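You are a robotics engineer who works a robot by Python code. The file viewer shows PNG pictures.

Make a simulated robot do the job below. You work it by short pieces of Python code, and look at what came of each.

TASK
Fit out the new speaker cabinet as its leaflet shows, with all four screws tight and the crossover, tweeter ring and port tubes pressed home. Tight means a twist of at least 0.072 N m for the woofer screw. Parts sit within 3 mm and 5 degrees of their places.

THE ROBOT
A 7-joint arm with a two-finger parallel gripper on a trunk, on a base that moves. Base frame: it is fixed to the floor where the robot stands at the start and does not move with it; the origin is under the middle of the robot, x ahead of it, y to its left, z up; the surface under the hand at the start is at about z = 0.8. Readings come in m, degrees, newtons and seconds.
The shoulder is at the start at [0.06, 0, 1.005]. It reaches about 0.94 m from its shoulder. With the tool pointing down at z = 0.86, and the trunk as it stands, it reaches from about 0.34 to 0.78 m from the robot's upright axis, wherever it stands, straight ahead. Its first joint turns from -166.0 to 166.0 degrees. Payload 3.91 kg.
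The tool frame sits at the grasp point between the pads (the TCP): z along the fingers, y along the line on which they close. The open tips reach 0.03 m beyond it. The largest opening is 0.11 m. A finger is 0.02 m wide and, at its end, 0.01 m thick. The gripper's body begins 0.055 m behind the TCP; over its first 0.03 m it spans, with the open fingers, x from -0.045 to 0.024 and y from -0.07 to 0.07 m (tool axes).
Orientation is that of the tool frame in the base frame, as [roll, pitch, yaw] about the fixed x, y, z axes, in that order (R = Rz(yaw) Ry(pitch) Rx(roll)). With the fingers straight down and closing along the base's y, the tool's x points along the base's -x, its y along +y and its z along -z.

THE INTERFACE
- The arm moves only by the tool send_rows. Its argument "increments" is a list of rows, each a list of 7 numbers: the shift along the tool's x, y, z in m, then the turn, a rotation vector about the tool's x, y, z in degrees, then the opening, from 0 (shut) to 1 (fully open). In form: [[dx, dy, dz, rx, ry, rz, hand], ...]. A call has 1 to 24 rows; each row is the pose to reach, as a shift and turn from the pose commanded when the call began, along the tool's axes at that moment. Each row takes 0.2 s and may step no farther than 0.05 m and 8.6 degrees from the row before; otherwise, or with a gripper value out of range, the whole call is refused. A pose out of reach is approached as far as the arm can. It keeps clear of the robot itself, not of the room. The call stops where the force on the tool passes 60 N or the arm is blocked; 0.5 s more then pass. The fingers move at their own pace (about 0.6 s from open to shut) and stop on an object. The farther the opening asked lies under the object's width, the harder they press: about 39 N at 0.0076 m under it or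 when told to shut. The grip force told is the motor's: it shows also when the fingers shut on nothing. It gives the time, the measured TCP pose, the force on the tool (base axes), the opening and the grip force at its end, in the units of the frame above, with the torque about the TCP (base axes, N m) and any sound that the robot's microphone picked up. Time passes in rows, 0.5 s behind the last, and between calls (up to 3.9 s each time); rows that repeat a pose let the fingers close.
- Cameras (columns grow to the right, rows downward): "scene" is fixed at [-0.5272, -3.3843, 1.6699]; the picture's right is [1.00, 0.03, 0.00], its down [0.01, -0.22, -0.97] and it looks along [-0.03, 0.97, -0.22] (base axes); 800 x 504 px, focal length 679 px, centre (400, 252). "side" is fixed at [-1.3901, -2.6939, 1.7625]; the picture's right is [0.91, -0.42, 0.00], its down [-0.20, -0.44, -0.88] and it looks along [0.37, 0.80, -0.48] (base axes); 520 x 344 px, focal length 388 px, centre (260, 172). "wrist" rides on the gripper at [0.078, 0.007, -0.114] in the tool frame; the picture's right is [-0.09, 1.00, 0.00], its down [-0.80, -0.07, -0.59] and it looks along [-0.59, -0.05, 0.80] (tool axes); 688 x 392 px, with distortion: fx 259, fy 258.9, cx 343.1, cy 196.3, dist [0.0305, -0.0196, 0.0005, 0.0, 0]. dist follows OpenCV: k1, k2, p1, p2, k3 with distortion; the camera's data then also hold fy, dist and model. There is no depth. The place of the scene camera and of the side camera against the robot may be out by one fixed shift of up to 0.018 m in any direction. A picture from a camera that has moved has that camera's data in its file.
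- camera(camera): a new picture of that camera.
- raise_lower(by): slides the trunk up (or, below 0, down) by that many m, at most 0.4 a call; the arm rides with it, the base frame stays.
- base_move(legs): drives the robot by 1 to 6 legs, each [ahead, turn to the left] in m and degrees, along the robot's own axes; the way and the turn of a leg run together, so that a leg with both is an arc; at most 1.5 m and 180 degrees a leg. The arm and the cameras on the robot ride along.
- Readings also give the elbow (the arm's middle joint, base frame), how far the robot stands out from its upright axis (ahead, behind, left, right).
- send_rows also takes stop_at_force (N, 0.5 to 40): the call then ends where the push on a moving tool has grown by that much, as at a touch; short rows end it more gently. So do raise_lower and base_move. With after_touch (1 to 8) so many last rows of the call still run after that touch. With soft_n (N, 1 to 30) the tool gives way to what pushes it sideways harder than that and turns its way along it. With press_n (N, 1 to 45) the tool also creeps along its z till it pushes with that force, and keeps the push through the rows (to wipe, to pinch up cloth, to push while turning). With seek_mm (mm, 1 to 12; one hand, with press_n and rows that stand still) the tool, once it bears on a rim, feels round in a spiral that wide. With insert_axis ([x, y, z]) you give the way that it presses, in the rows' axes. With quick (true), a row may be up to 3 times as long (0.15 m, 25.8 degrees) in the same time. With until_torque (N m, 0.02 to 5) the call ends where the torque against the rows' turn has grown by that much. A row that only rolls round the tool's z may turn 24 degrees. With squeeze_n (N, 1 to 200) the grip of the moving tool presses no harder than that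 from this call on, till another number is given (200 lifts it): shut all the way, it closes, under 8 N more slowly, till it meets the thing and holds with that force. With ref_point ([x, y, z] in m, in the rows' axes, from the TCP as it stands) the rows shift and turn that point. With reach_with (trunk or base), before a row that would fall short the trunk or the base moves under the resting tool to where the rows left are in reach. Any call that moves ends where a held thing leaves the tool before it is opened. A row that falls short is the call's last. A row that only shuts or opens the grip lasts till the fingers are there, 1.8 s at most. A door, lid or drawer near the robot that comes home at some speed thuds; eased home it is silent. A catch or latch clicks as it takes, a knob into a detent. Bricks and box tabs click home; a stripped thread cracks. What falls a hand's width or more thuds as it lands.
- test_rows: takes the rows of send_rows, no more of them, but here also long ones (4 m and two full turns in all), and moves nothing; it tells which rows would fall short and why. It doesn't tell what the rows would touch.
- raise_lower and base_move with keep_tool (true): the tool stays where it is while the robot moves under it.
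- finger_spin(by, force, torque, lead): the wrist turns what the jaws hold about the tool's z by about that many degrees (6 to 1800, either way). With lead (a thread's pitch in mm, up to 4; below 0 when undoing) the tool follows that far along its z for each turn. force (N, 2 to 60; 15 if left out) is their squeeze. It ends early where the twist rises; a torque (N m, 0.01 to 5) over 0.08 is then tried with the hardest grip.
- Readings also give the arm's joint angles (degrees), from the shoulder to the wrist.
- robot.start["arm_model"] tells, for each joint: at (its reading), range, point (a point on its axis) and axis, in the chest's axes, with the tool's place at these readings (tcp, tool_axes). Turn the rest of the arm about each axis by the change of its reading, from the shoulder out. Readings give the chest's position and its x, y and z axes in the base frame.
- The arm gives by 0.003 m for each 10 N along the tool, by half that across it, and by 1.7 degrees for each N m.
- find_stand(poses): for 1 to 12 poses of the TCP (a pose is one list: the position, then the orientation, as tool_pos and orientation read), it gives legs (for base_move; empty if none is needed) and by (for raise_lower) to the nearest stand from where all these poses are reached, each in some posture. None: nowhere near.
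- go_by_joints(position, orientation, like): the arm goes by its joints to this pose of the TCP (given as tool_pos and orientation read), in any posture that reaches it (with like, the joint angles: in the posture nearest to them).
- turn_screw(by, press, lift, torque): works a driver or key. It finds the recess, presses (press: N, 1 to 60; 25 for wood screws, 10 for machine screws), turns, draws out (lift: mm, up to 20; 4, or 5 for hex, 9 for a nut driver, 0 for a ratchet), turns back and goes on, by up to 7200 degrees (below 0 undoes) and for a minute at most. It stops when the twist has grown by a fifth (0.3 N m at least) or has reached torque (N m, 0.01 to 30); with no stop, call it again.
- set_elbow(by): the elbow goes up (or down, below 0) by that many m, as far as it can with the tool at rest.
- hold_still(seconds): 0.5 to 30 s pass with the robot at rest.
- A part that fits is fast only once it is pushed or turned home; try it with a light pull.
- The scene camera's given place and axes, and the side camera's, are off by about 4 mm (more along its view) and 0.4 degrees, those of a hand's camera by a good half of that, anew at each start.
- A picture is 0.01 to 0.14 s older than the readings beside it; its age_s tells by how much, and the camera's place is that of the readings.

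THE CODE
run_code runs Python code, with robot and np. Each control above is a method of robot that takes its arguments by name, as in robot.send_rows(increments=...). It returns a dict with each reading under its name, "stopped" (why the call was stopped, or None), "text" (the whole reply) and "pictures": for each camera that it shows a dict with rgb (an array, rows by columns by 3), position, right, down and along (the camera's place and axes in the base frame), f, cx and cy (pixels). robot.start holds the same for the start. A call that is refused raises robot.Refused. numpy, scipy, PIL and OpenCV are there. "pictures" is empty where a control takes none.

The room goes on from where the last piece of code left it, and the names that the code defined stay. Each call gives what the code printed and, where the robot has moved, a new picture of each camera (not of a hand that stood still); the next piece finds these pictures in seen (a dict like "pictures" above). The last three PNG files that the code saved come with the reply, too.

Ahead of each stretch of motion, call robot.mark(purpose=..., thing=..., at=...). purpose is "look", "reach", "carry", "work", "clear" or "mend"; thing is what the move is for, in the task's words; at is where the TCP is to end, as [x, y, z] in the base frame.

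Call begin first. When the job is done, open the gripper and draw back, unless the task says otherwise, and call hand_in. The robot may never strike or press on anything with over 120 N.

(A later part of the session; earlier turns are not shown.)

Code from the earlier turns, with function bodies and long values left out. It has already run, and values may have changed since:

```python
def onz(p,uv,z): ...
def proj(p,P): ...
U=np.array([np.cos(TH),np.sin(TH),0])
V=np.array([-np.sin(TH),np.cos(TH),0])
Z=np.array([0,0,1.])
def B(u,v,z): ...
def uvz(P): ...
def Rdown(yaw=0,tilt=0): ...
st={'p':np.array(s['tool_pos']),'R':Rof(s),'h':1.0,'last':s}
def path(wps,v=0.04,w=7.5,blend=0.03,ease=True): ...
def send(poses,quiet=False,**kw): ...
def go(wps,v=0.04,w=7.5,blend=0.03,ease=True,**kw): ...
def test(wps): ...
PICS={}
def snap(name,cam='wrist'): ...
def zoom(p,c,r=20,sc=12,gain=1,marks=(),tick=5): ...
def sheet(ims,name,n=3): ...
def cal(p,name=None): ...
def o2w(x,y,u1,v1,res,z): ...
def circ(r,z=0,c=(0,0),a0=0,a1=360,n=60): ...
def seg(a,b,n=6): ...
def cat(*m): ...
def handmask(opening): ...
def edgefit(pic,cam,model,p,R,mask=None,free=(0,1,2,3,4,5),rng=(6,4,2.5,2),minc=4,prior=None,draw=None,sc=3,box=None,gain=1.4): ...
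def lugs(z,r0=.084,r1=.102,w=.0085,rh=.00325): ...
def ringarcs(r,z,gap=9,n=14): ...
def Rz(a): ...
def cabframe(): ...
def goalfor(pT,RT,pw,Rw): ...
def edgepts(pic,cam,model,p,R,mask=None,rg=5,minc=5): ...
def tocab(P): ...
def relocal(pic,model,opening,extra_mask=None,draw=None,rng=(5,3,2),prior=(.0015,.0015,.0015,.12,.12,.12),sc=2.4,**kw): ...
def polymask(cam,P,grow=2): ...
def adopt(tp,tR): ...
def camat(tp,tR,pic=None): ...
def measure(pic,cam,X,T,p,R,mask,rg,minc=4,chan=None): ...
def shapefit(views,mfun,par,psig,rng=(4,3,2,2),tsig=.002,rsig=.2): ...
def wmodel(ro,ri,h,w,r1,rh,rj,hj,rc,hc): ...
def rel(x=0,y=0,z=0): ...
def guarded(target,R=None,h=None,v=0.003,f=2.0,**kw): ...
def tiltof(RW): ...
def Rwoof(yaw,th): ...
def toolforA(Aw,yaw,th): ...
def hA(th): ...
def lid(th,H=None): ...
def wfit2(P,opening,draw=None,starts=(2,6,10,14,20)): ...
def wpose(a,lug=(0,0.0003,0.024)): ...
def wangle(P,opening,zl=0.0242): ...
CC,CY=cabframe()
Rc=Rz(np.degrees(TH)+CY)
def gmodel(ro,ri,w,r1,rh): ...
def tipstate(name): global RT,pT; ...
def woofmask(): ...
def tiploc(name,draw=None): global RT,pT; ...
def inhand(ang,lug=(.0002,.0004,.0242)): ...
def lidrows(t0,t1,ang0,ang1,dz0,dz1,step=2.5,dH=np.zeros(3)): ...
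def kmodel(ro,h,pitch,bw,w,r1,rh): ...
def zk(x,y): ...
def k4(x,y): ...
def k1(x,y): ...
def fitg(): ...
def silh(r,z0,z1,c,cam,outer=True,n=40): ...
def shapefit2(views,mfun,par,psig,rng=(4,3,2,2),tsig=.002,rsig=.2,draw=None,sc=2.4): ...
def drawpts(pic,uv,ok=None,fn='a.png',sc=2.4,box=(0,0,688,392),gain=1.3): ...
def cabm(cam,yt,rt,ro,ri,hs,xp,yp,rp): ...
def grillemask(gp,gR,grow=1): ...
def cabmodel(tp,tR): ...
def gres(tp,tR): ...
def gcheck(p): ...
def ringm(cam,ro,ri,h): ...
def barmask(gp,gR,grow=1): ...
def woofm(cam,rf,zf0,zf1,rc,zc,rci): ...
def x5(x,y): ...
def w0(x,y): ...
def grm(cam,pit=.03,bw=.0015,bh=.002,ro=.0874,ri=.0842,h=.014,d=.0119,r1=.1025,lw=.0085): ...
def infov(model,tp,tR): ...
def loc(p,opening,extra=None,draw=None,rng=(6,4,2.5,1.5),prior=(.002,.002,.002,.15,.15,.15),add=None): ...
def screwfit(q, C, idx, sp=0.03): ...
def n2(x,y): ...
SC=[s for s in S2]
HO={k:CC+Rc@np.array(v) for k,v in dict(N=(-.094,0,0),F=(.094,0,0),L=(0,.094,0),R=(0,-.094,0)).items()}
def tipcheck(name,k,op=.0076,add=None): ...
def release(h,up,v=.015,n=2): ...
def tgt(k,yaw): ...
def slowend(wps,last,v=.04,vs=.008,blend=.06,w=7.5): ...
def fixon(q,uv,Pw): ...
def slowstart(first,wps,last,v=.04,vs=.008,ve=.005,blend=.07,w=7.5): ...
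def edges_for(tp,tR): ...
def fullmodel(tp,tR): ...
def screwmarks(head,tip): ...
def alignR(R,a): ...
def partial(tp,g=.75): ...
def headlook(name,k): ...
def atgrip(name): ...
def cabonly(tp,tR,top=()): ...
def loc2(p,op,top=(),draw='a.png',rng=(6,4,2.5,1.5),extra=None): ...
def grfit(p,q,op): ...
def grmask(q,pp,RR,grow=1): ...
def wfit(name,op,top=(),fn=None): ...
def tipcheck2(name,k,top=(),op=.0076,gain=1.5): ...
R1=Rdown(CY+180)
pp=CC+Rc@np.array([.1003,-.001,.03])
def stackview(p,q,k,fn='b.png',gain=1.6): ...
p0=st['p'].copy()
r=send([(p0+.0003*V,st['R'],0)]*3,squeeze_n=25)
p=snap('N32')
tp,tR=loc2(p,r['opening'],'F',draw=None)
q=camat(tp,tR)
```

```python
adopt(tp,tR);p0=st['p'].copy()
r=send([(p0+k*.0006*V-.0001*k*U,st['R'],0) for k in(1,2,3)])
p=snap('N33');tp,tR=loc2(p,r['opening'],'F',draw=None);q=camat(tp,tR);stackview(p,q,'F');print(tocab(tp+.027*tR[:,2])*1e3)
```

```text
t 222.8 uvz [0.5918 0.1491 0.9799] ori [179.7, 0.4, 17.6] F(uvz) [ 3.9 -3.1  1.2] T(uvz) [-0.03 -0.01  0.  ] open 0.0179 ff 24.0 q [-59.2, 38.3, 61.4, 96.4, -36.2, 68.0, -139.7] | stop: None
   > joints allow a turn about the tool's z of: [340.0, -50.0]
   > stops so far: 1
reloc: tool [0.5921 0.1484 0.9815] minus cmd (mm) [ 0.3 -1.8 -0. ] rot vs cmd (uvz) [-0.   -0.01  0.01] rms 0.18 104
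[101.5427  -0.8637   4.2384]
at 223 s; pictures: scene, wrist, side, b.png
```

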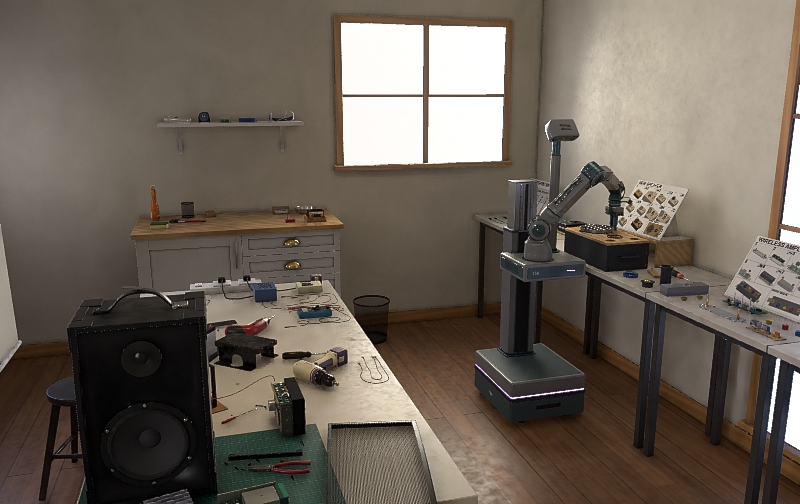

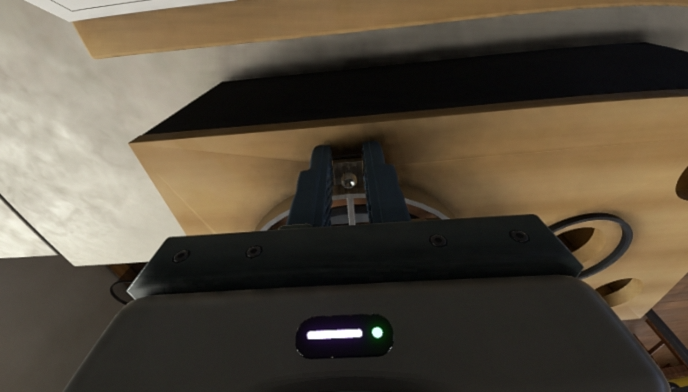

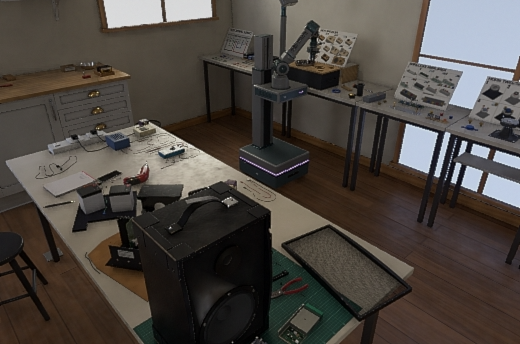

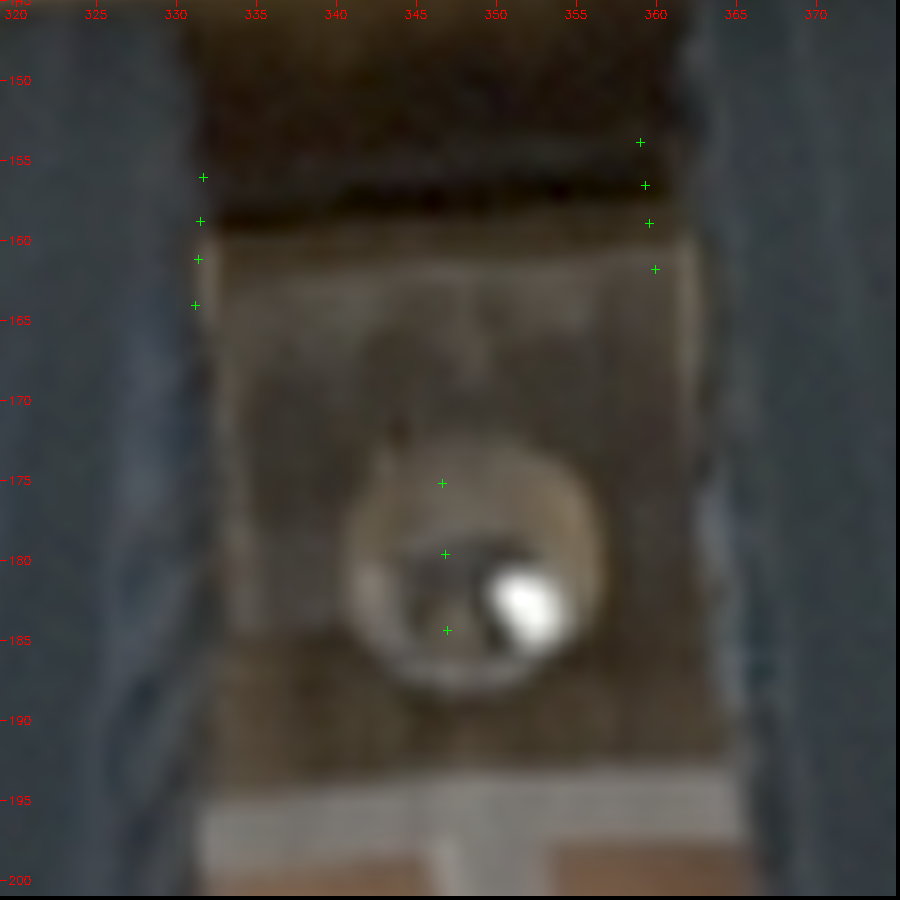

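```python
robot.mark(purpose='clear',thing='gasket',at=(st['p']+.06*Z).tolist())
p1=p0+.001*U;R=st['R']
poses=[(p1,R,0),(p1,R,.25),(p1,R,.25)]
st0=dict(st);st['p'],st['R'],st['h']=poses[-1];poses+=path([(p1+.02*Z,None,None),(p1+.05*Z,None,.22)],v=.015);st.update(st0)
r=send(poses,squeeze_n=200)
p=snap('N34');tp,tR=loc2(p,r['opening'],'F');q=camat(tp,tR);stackview(p,q,'F');grfit(p,q,r['opening']);print(tocab(tp)*1e3)
```

```text
t 225.0 uvz [0.5935 0.1506 1.0309] ori [179.7, 0.3, 17.8] F(uvz) [-0.3 -0.3 -0.1] T(uvz) [ 0.01  0.05 -0.02] open 0.0252 ff 0.1 q [-58.3, 35.7, 63.9, 91.4, -33.1, 74.4, -142.3] | stop: None
   > joints allow a turn about the tool's z of: [340.0, -50.0]
   > stops so far: 1
reloc: tool [0.5934 0.1484 1.0326] minus cmd (mm) [0.2 0.  1.1] rot vs cmd (uvz) [0.1  0.11 0.03] rms 0.14 148
grille [ 0.77 -0.88 21.6 ] [0.   0.   0.04] 0.26589935724075087 52
[102.8483  -0.6706  82.3743]
at 225 s; pictures: scene, wrist, side, a.png, b.png
```

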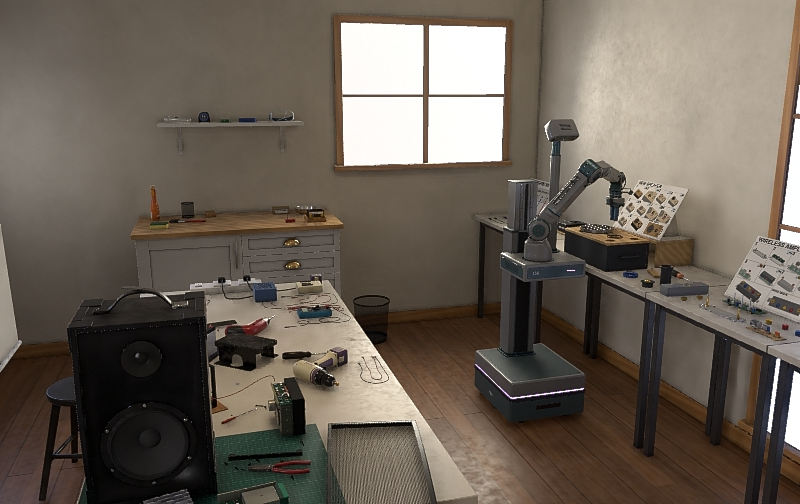

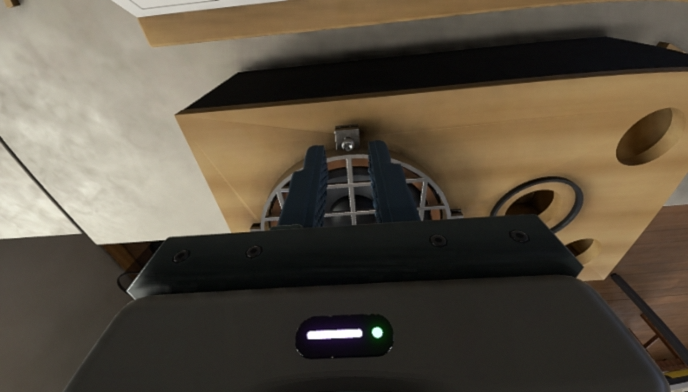

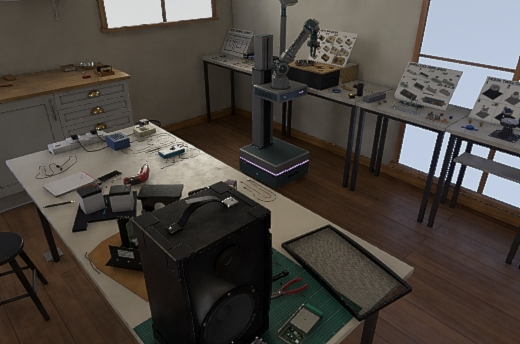

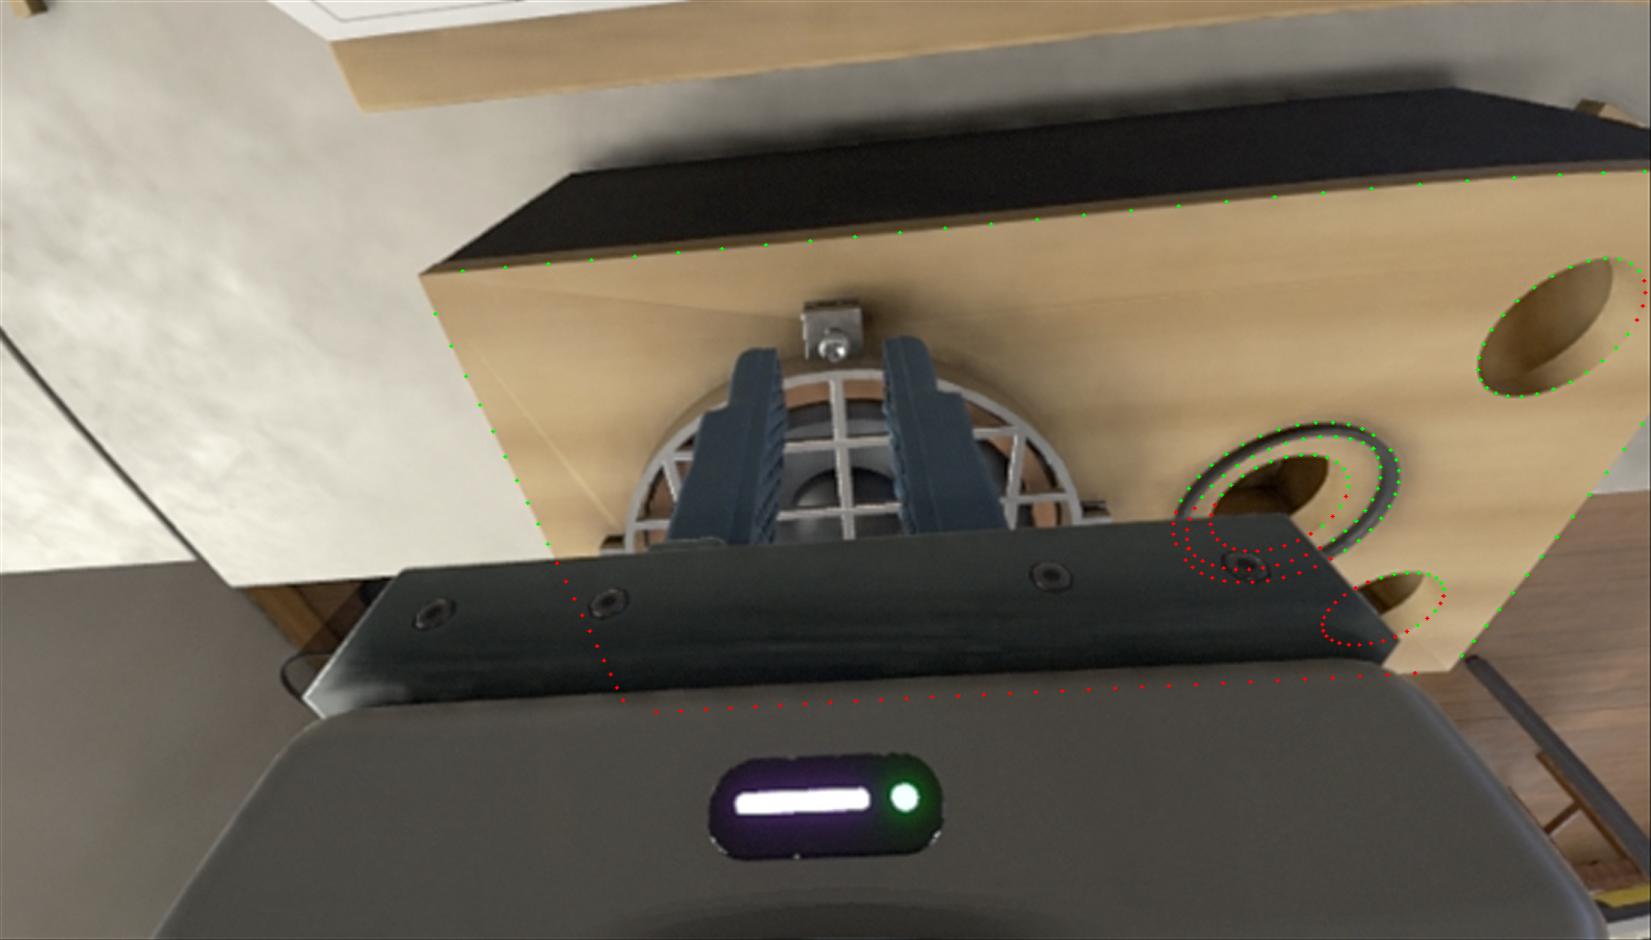

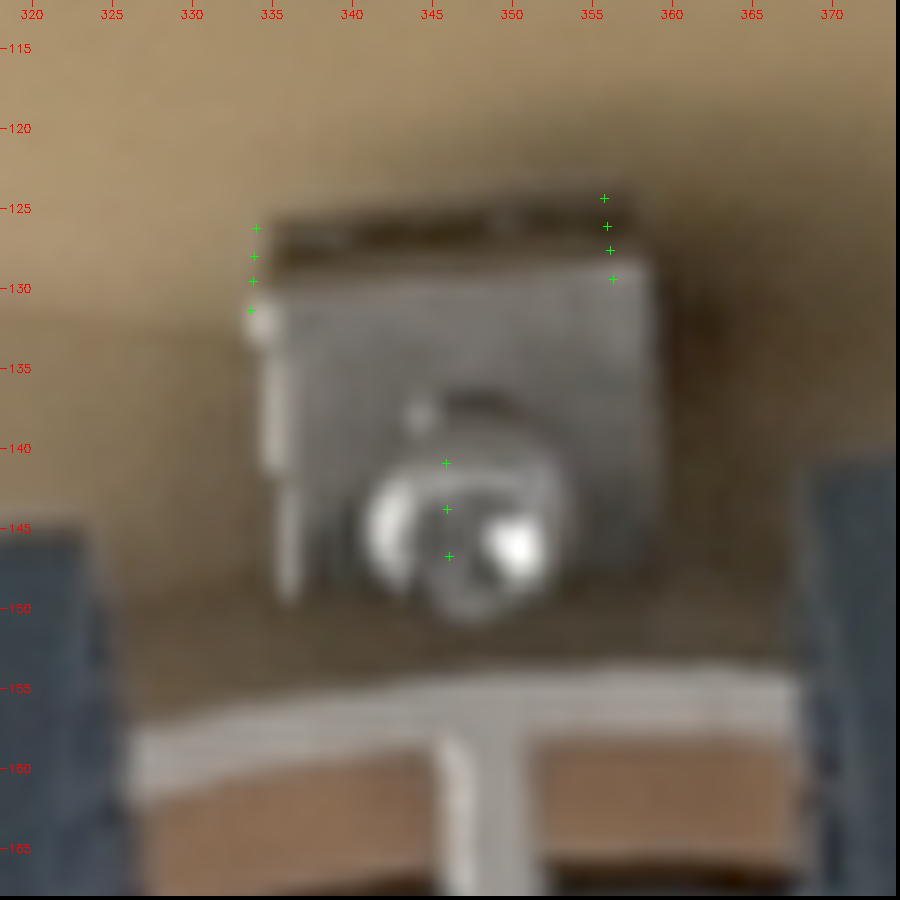

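```python
adopt(tp,tR)
pg,R=tgt(0,90)
wp=[(B(.585,.1,1.04),Rdown(170),.2),(pg+.19*Z-.005*V,R,None),(pg+.05*Z,R,None)]
test([(a,b) for a,b,c in wp]+[(pg,R)])
robot.mark(purpose='reach',thing='woofer screw',at=pg.tolist())
r=send(slowend(wp,(pg+.028*Z,R,None),blend=.045))
p=snap('N35');q=cal(p)
sheet([zoom(p,proj(q,SC[0]),50,9,1.3,marks=proj(q,np.array(SC)),tick=10),zoom(p,proj(q,SC[0]),15,30,1.3,tick=2)],'a.png',2)
```

```text
every row is in reach
t 229.4 uvz [ 0.5841 -0.2287  0.869 ] ori [-180.0, 0.2, -72.9] F(uvz) [-0.5 -0.6  0.6] T(uvz) [0.01 0.03 0.  ] open 0.0219 ff 0.0 q [-36.4, 45.2, 35.7, 90.0, -30.1, 54.9, -97.5] | stop: None
   > joints allow a turn about the tool's z of: [330.0, -90.0]
   > stops so far: 1
at 229 s; pictures: scene, wrist, side, a.png
```

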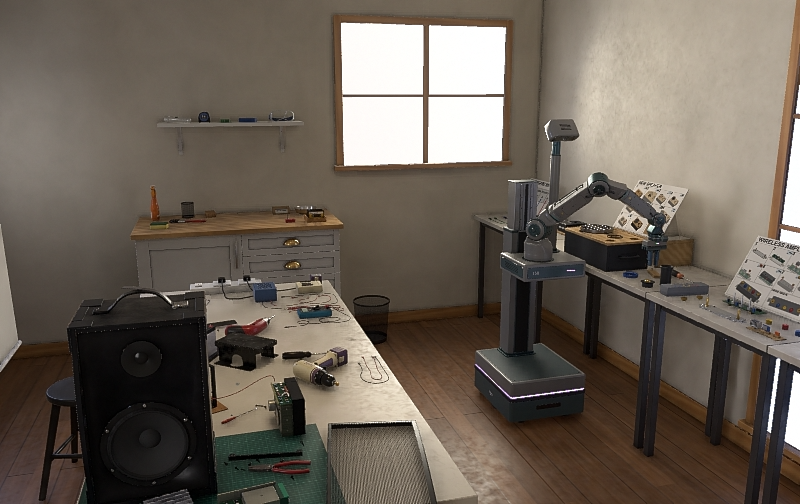

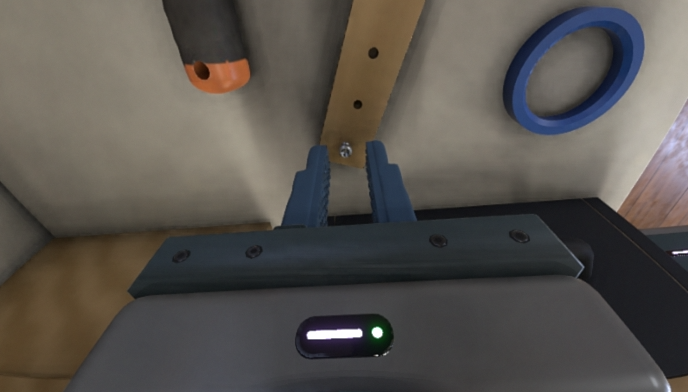

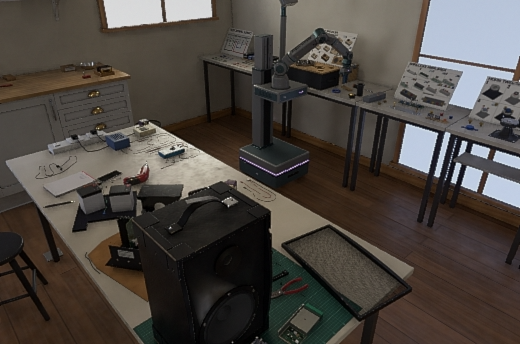

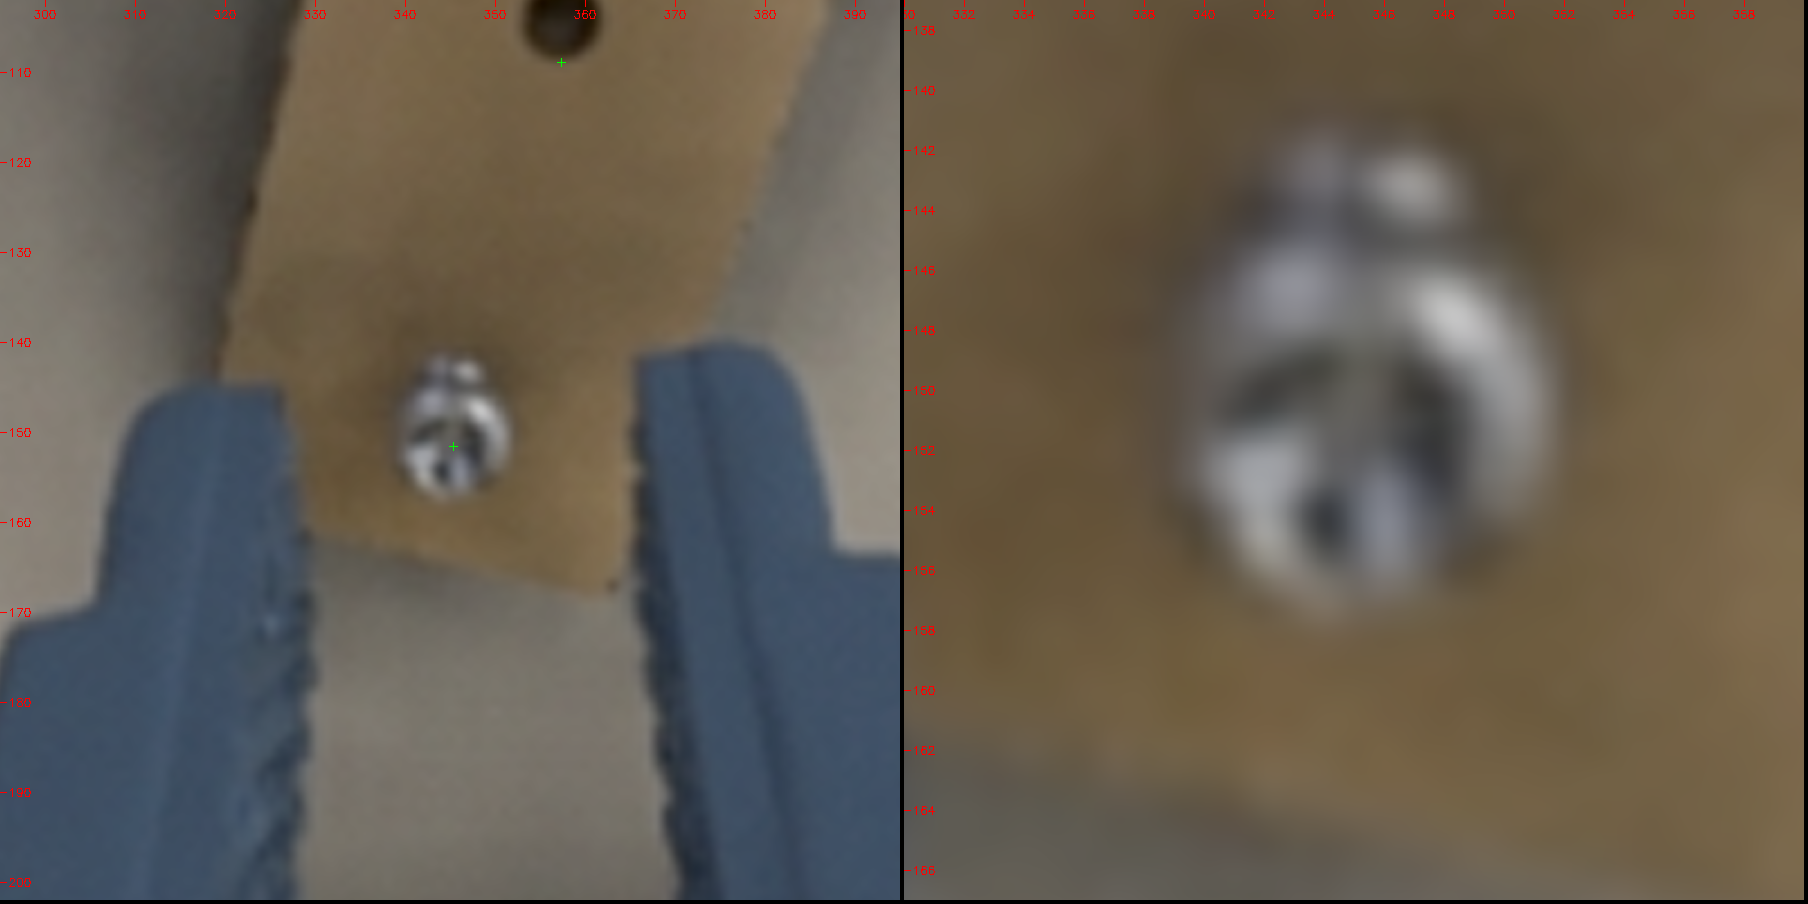

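```python
def holez(q,uvs):
    z=.812;P=[onz(q,np.array(u_,float),z) for u_ in uvs];d=np.linalg.norm(P[0]-P[-1])/(len(uvs)-1)
    return q['position'][2]-(q['position'][2]-z)*.03/d
def dark(p,c,r=7):
    x0,y0=int(round(c[0])),int(round(c[1]));im=p['rgb'][y0-r:y0+r+1,x0-r:x0+r+1].astype(float).sum(2)
    w=np.clip(np.percentile(im,70)*.8-im,0,np.percentile(im,70)*.4);yy,xx=np.mgrid[-r:r+1,-r:r+1];return np.array([x0+(w*xx).sum()/w.sum(),y0+(w*yy).sum()/w.sum()])
print('now',holez(q,[dark(p,(357.3,104.6)),dark(p,(373.2,52.4))]),uvz(q['tp']))
p26=PICS['N26'];print('N26',holez(cal(p26),[dark(p26,(329.5,88.6),6),dark(p26,(348.4,121.2),6)]))
p24=PICS['N24'];print('N24',holez(cal(p24),[dark(p24,(323,108.3)),np.zeros(2),(364.6,176)]))
tp,tR=fixon(q,(345.2,152.3),SC[0])
```

```text
now 0.8143560561338454 [ 0.5852 -0.2312  0.8709]
N26 0.8137320485385329
N24 0.8143062735864
in tool [-5.9 -1.5 48.4] tool minus cmd [-1.4 -0.7 -2.1] rot [ 0.25  0.08 -0.1 ]
at 229 s; pictures: none, as the robot has not moved
```

```python
adopt(tp,tR)
r=go([(pg+.016*Z,R,None),(pg,R,None)],v=.007,blend=.008)
p,q=atgrip('N36')
```

```text
t 230.7 uvz [ 0.5867 -0.2276  0.8453] ori [-179.8, -0.4, -72.8] F(uvz) [ 0.2 -0.1  0.8] T(uvz) [ 0.   -0.02  0.  ] open 0.0219 ff 0.1 q [-37.6, 47.0, 34.3, 90.8, -31.9, 51.7, -95.8] | stop: None
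   > joints allow a turn about the tool's z of: [330.0, -90.0]
   > stops so far: 1
at 231 s; pictures: scene, wrist, side, a.png
```

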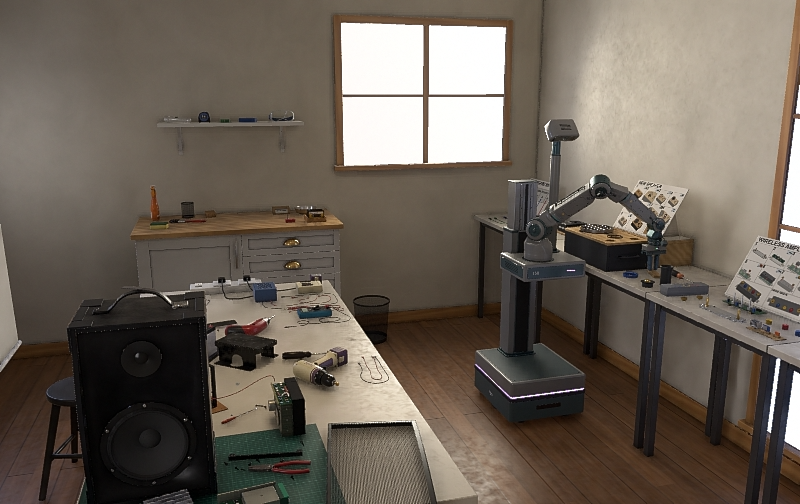

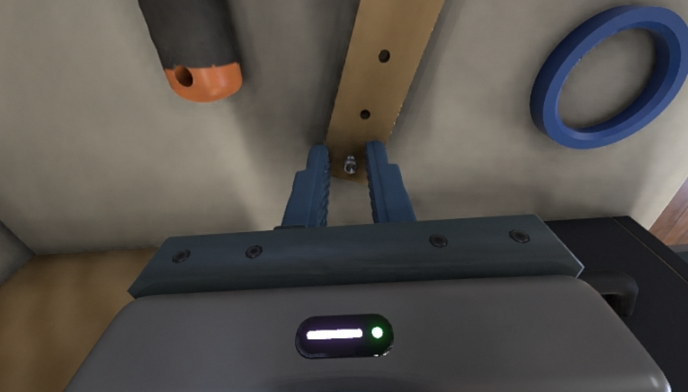

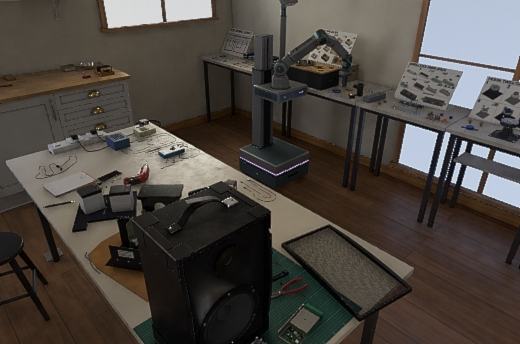

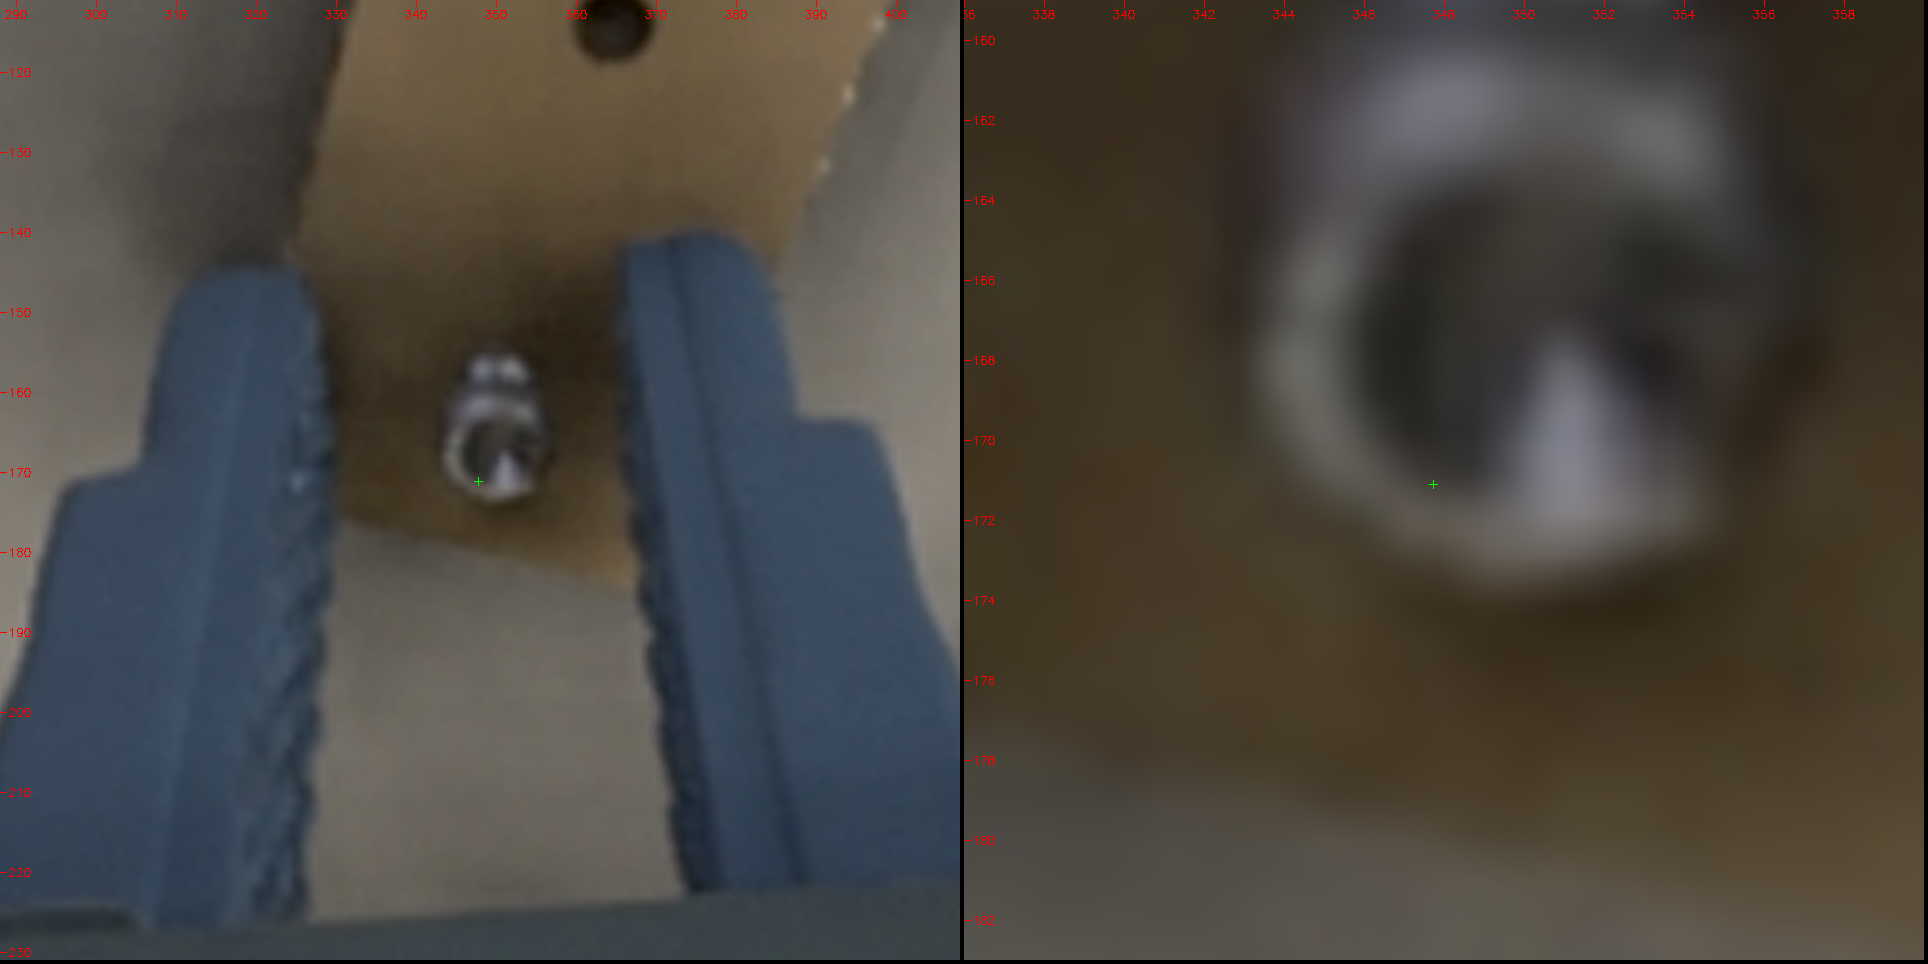

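```python
print(holez(q,[dark(p,(364.6,114.2)),dark(p,(383.6,56),8)]))
tp,tR=fixon(q,(350.2,167.7),SC[0])
e=tp-st['p'];e[2]*=.5;adopt(st['p']+.85*e,st['R'])
r=go([(pg,R,None)],v=.0015,ease=False)
p,q=atgrip('N37')
```

```text
0.8133587349806198
in tool [-3.5  1.7 22.9] tool minus cmd [1.6 2.1 0.4] rot [-0.32 -0.28 -0.01]
t 231.6 uvz [ 0.5861 -0.231   0.8452] ori [-179.8, -0.4, -72.8] F(uvz) [ 0.1 -0.1 -0.5] T(uvz) [0.03 0.01 0.  ] open 0.0219 ff 0.1 q [-37.4, 47.2, 34.3, 90.5, -31.9, 51.9, -96.2] | stop: None
   > joints allow a turn about the tool's z of: [330.0, -90.0]
   > stops so far: 1
at 232 s; pictures: scene, wrist, side, a.png
```

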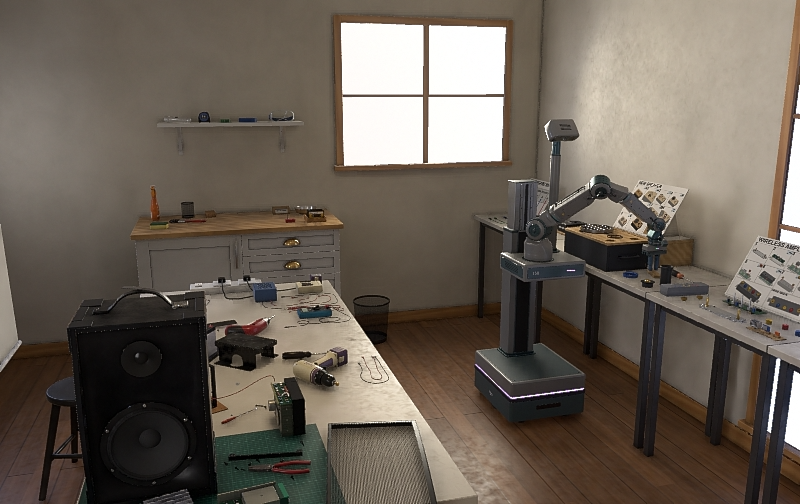

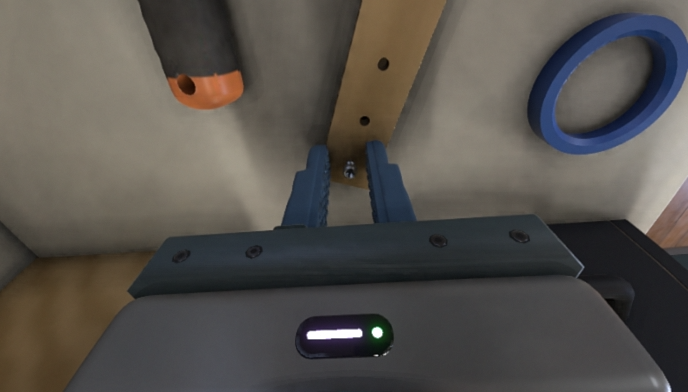

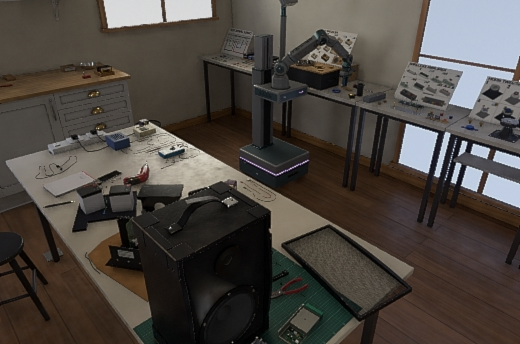

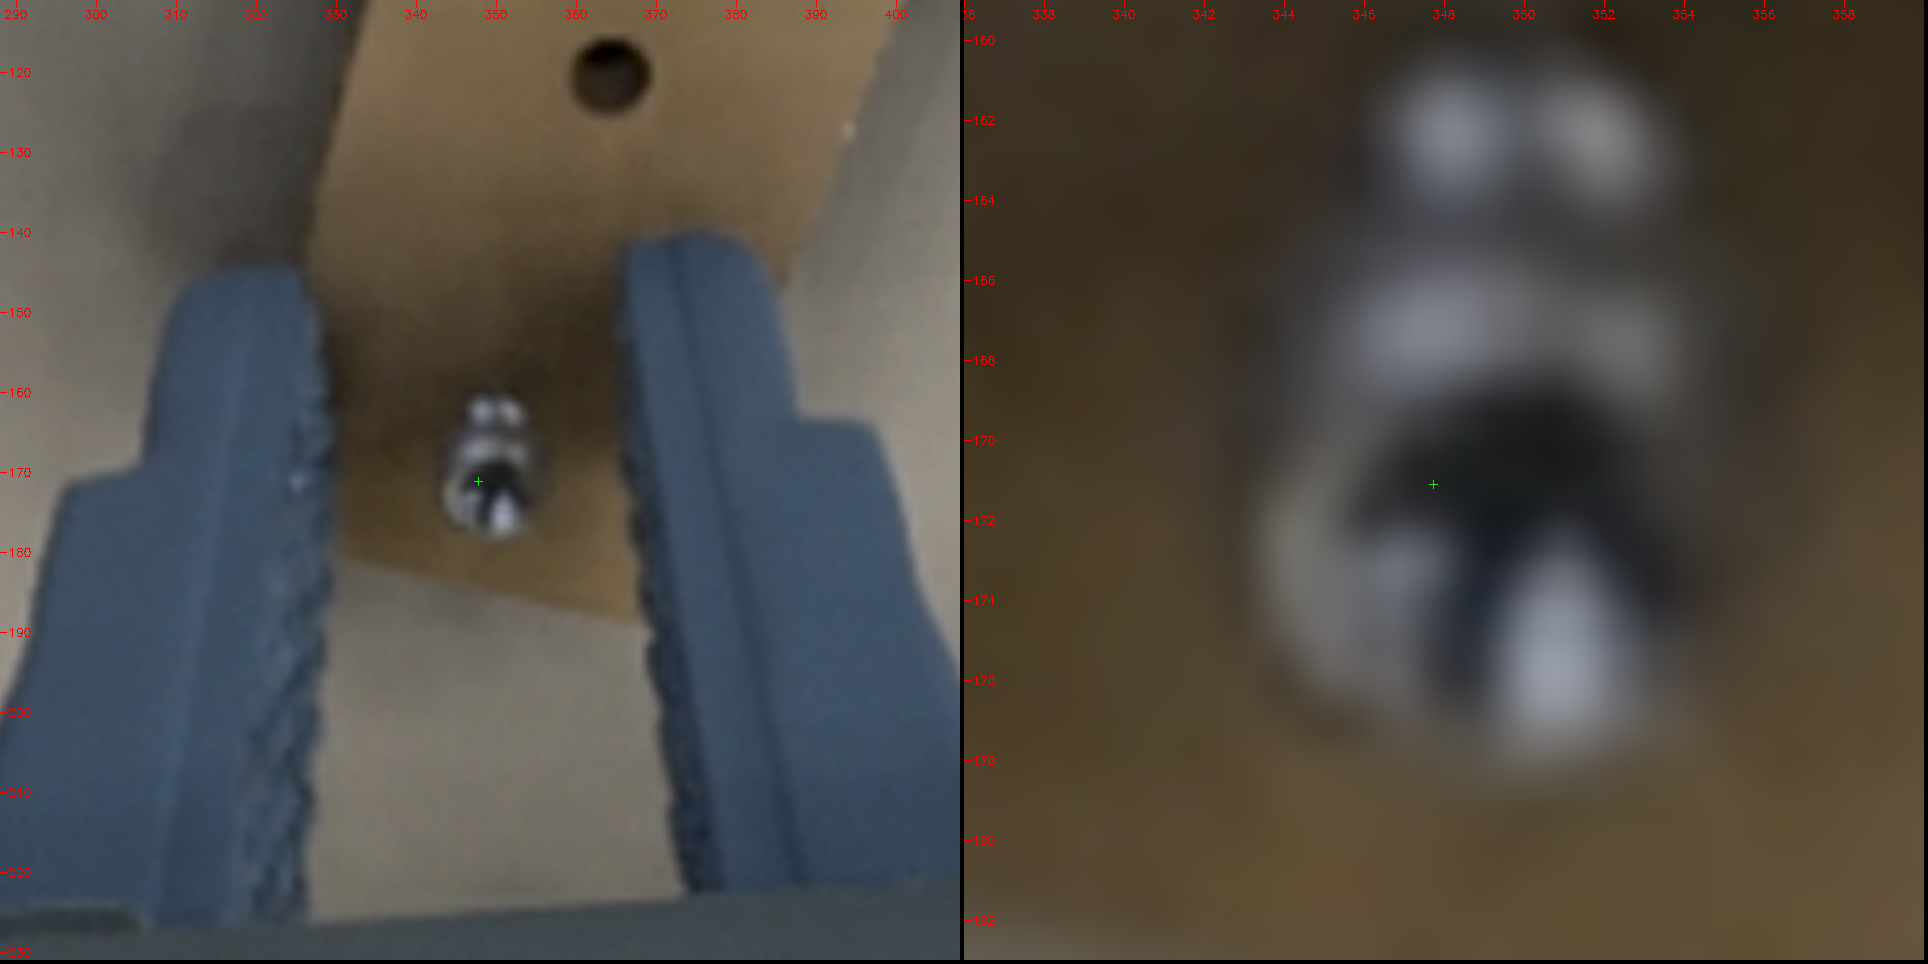

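```python
p1=rel(y=.0011)
r=send([(p1,R,.19),(p1,R,0),(p1,R,0)])
robot.mark(purpose='carry',thing='woofer screw',at=(HO['R']+.043*Z).tolist())
p0=st['p'].copy()
r=send(slowstart((p0+.016*Z,None,None),[(p0+.07*Z,None,None)],None,v=.03,vs=.0055))
p=snap('N38')
sheet([zoom(p,(347,162),16,28,1.2,tick=2),zoom(p,(347,162),16,28,1.6,tick=2,marks=screwmarks((-.0067,0,.0225),(-.0067,0,.0427)))],'a.png',2)
```

```text
t 232.6 uvz [ 0.5853 -0.2296  0.8438] ori [-179.7, -0.4, -72.8] F(uvz) [0.2 0.4 0.1] T(uvz) [-0.01 -0.02 -0.03] open 0.0074 ff 38.6 q [-37.3, 47.0, 34.3, 90.9, -31.9, 51.6, -96.1] | stop: None
   > mean force: [-0.14, -0.01, 0.04]
   > joints allow a turn about the tool's z of: [330.0, -90.0]
   > stops so far: 1
t 234.2 uvz [ 0.5846 -0.2282  0.9141] ori [-179.6, -0.3, -72.8] F(uvz) [0.1 0.3 0.5] T(uvz) [-0.01  0.01  0.02] open 0.0074 ff 38.3 q [-35.5, 41.6, 37.5, 88.7, -28.3, 59.0, -98.6] | stop: None
   > joints allow a turn about the tool's z of: [330.0, -90.0]
   > stops so far: 1
at 234 s; pictures: scene, wrist, side, a.png
```

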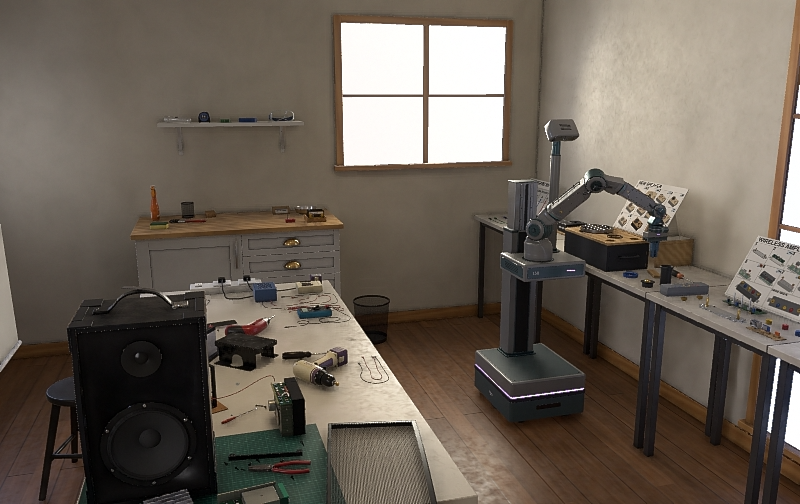

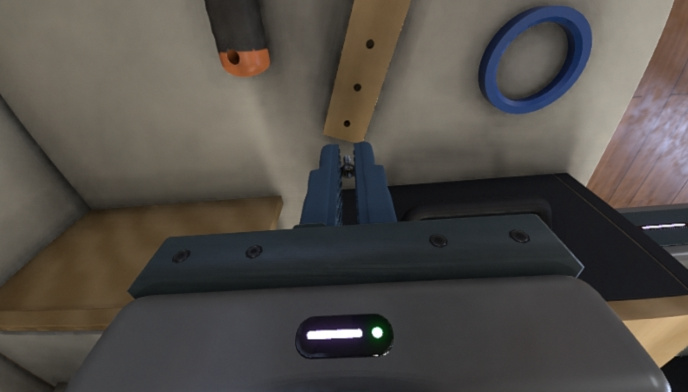

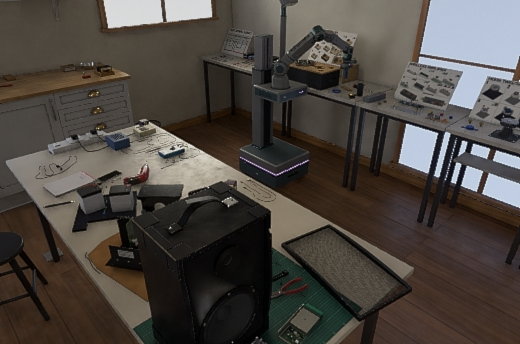

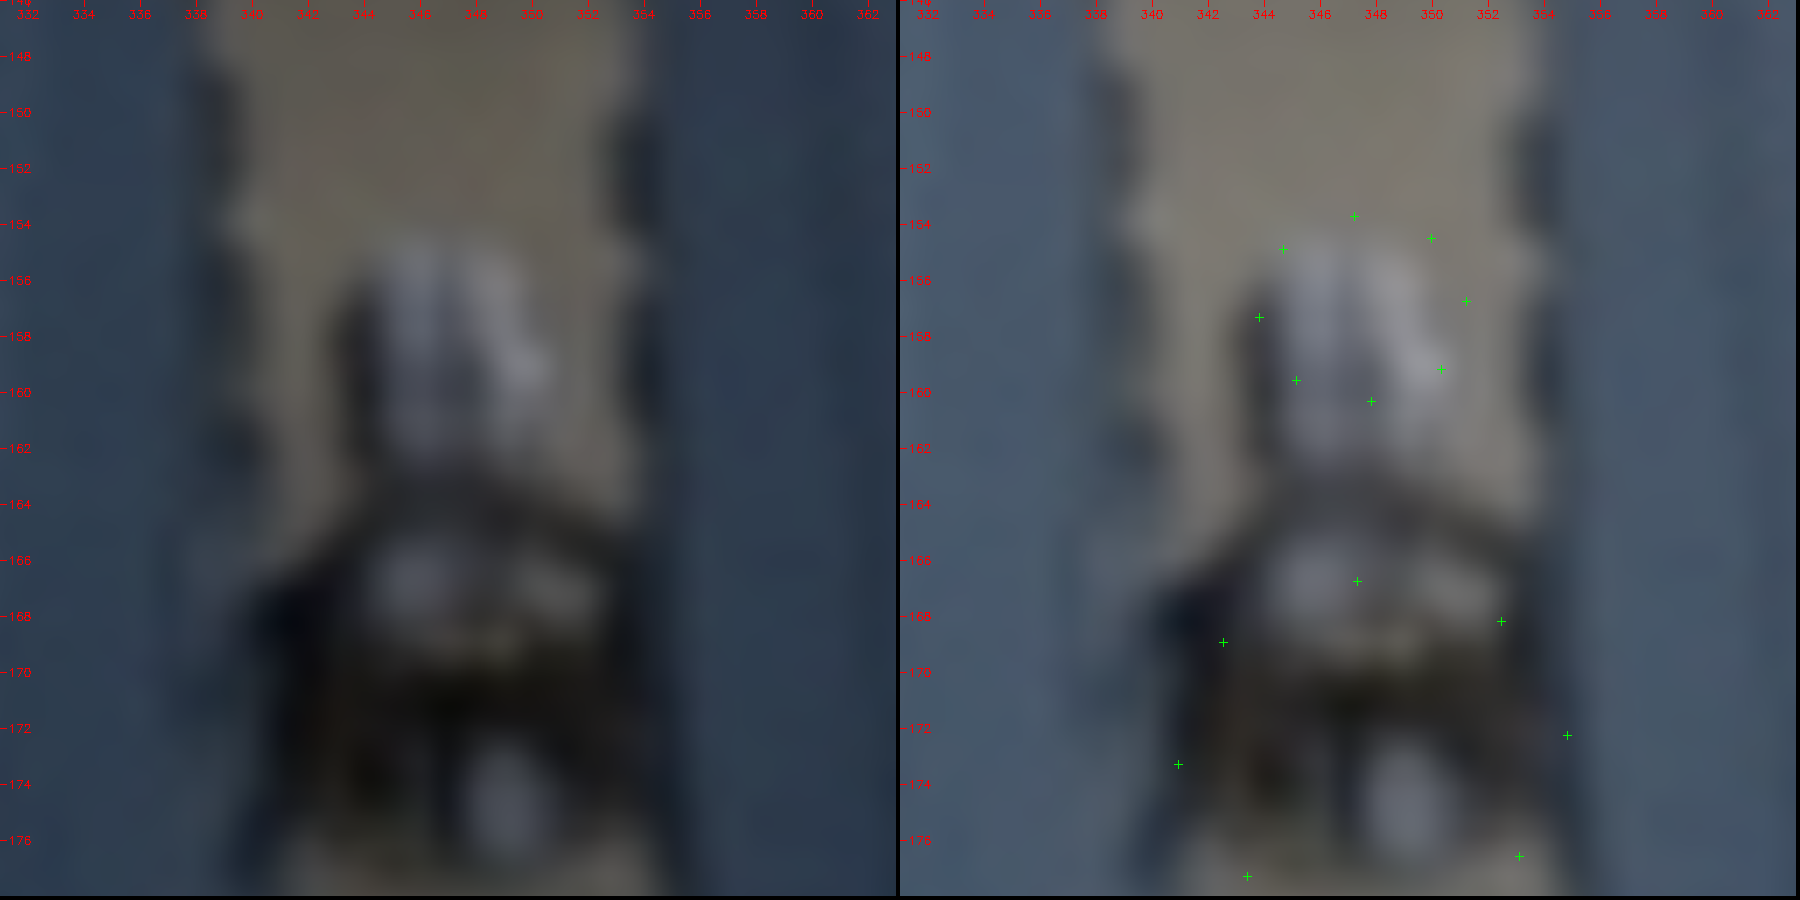

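```python
tipT=np.array([-.0067,-.0004,.0427])
R=Rdown(CY+90);pg=HO['R']+Rc@np.array([.0003,-.0005,0])-R@tipT
wp=[(B(.58,-.228,1.035),None,None),(pg+.048*Z-.008*V,R,None),(pg+.028*Z,R,None)]
test([(a,R) for a,b,c in wp]+[(pg,R)])
r=send(slowend(wp,(pg+.013*Z,R,None),vs=.004,blend=.05))
tp,tR=tipcheck2('N39','R')
```

```text
every row is in reach
t 237.8 uvz [0.4896 0.0483 1.0035] ori [179.9, -0.2, -72.3] F(uvz) [ 0.5 -0.4  0.2] T(uvz) [ 0.01  0.03 -0.03] open 0.0074 ff 39.3 q [-42.1, 12.1, 53.2, 116.6, -11.8, 56.7, -78.6] | stop: None
   > joints allow a turn about the tool's z of: [260.0, -150.0]
   > stops so far: 1
reloc: tool [0.4896 0.0452 1.0046] minus cmd (mm) [-1.8 -1.7 -1.3] rot vs cmd (uvz) [-0.44  0.1   0.07] rms 0.13 83
tip vs hole [-1.5943 -2.474  11.6536]
at 238 s; pictures: scene, wrist, side, a.png, b.png
```

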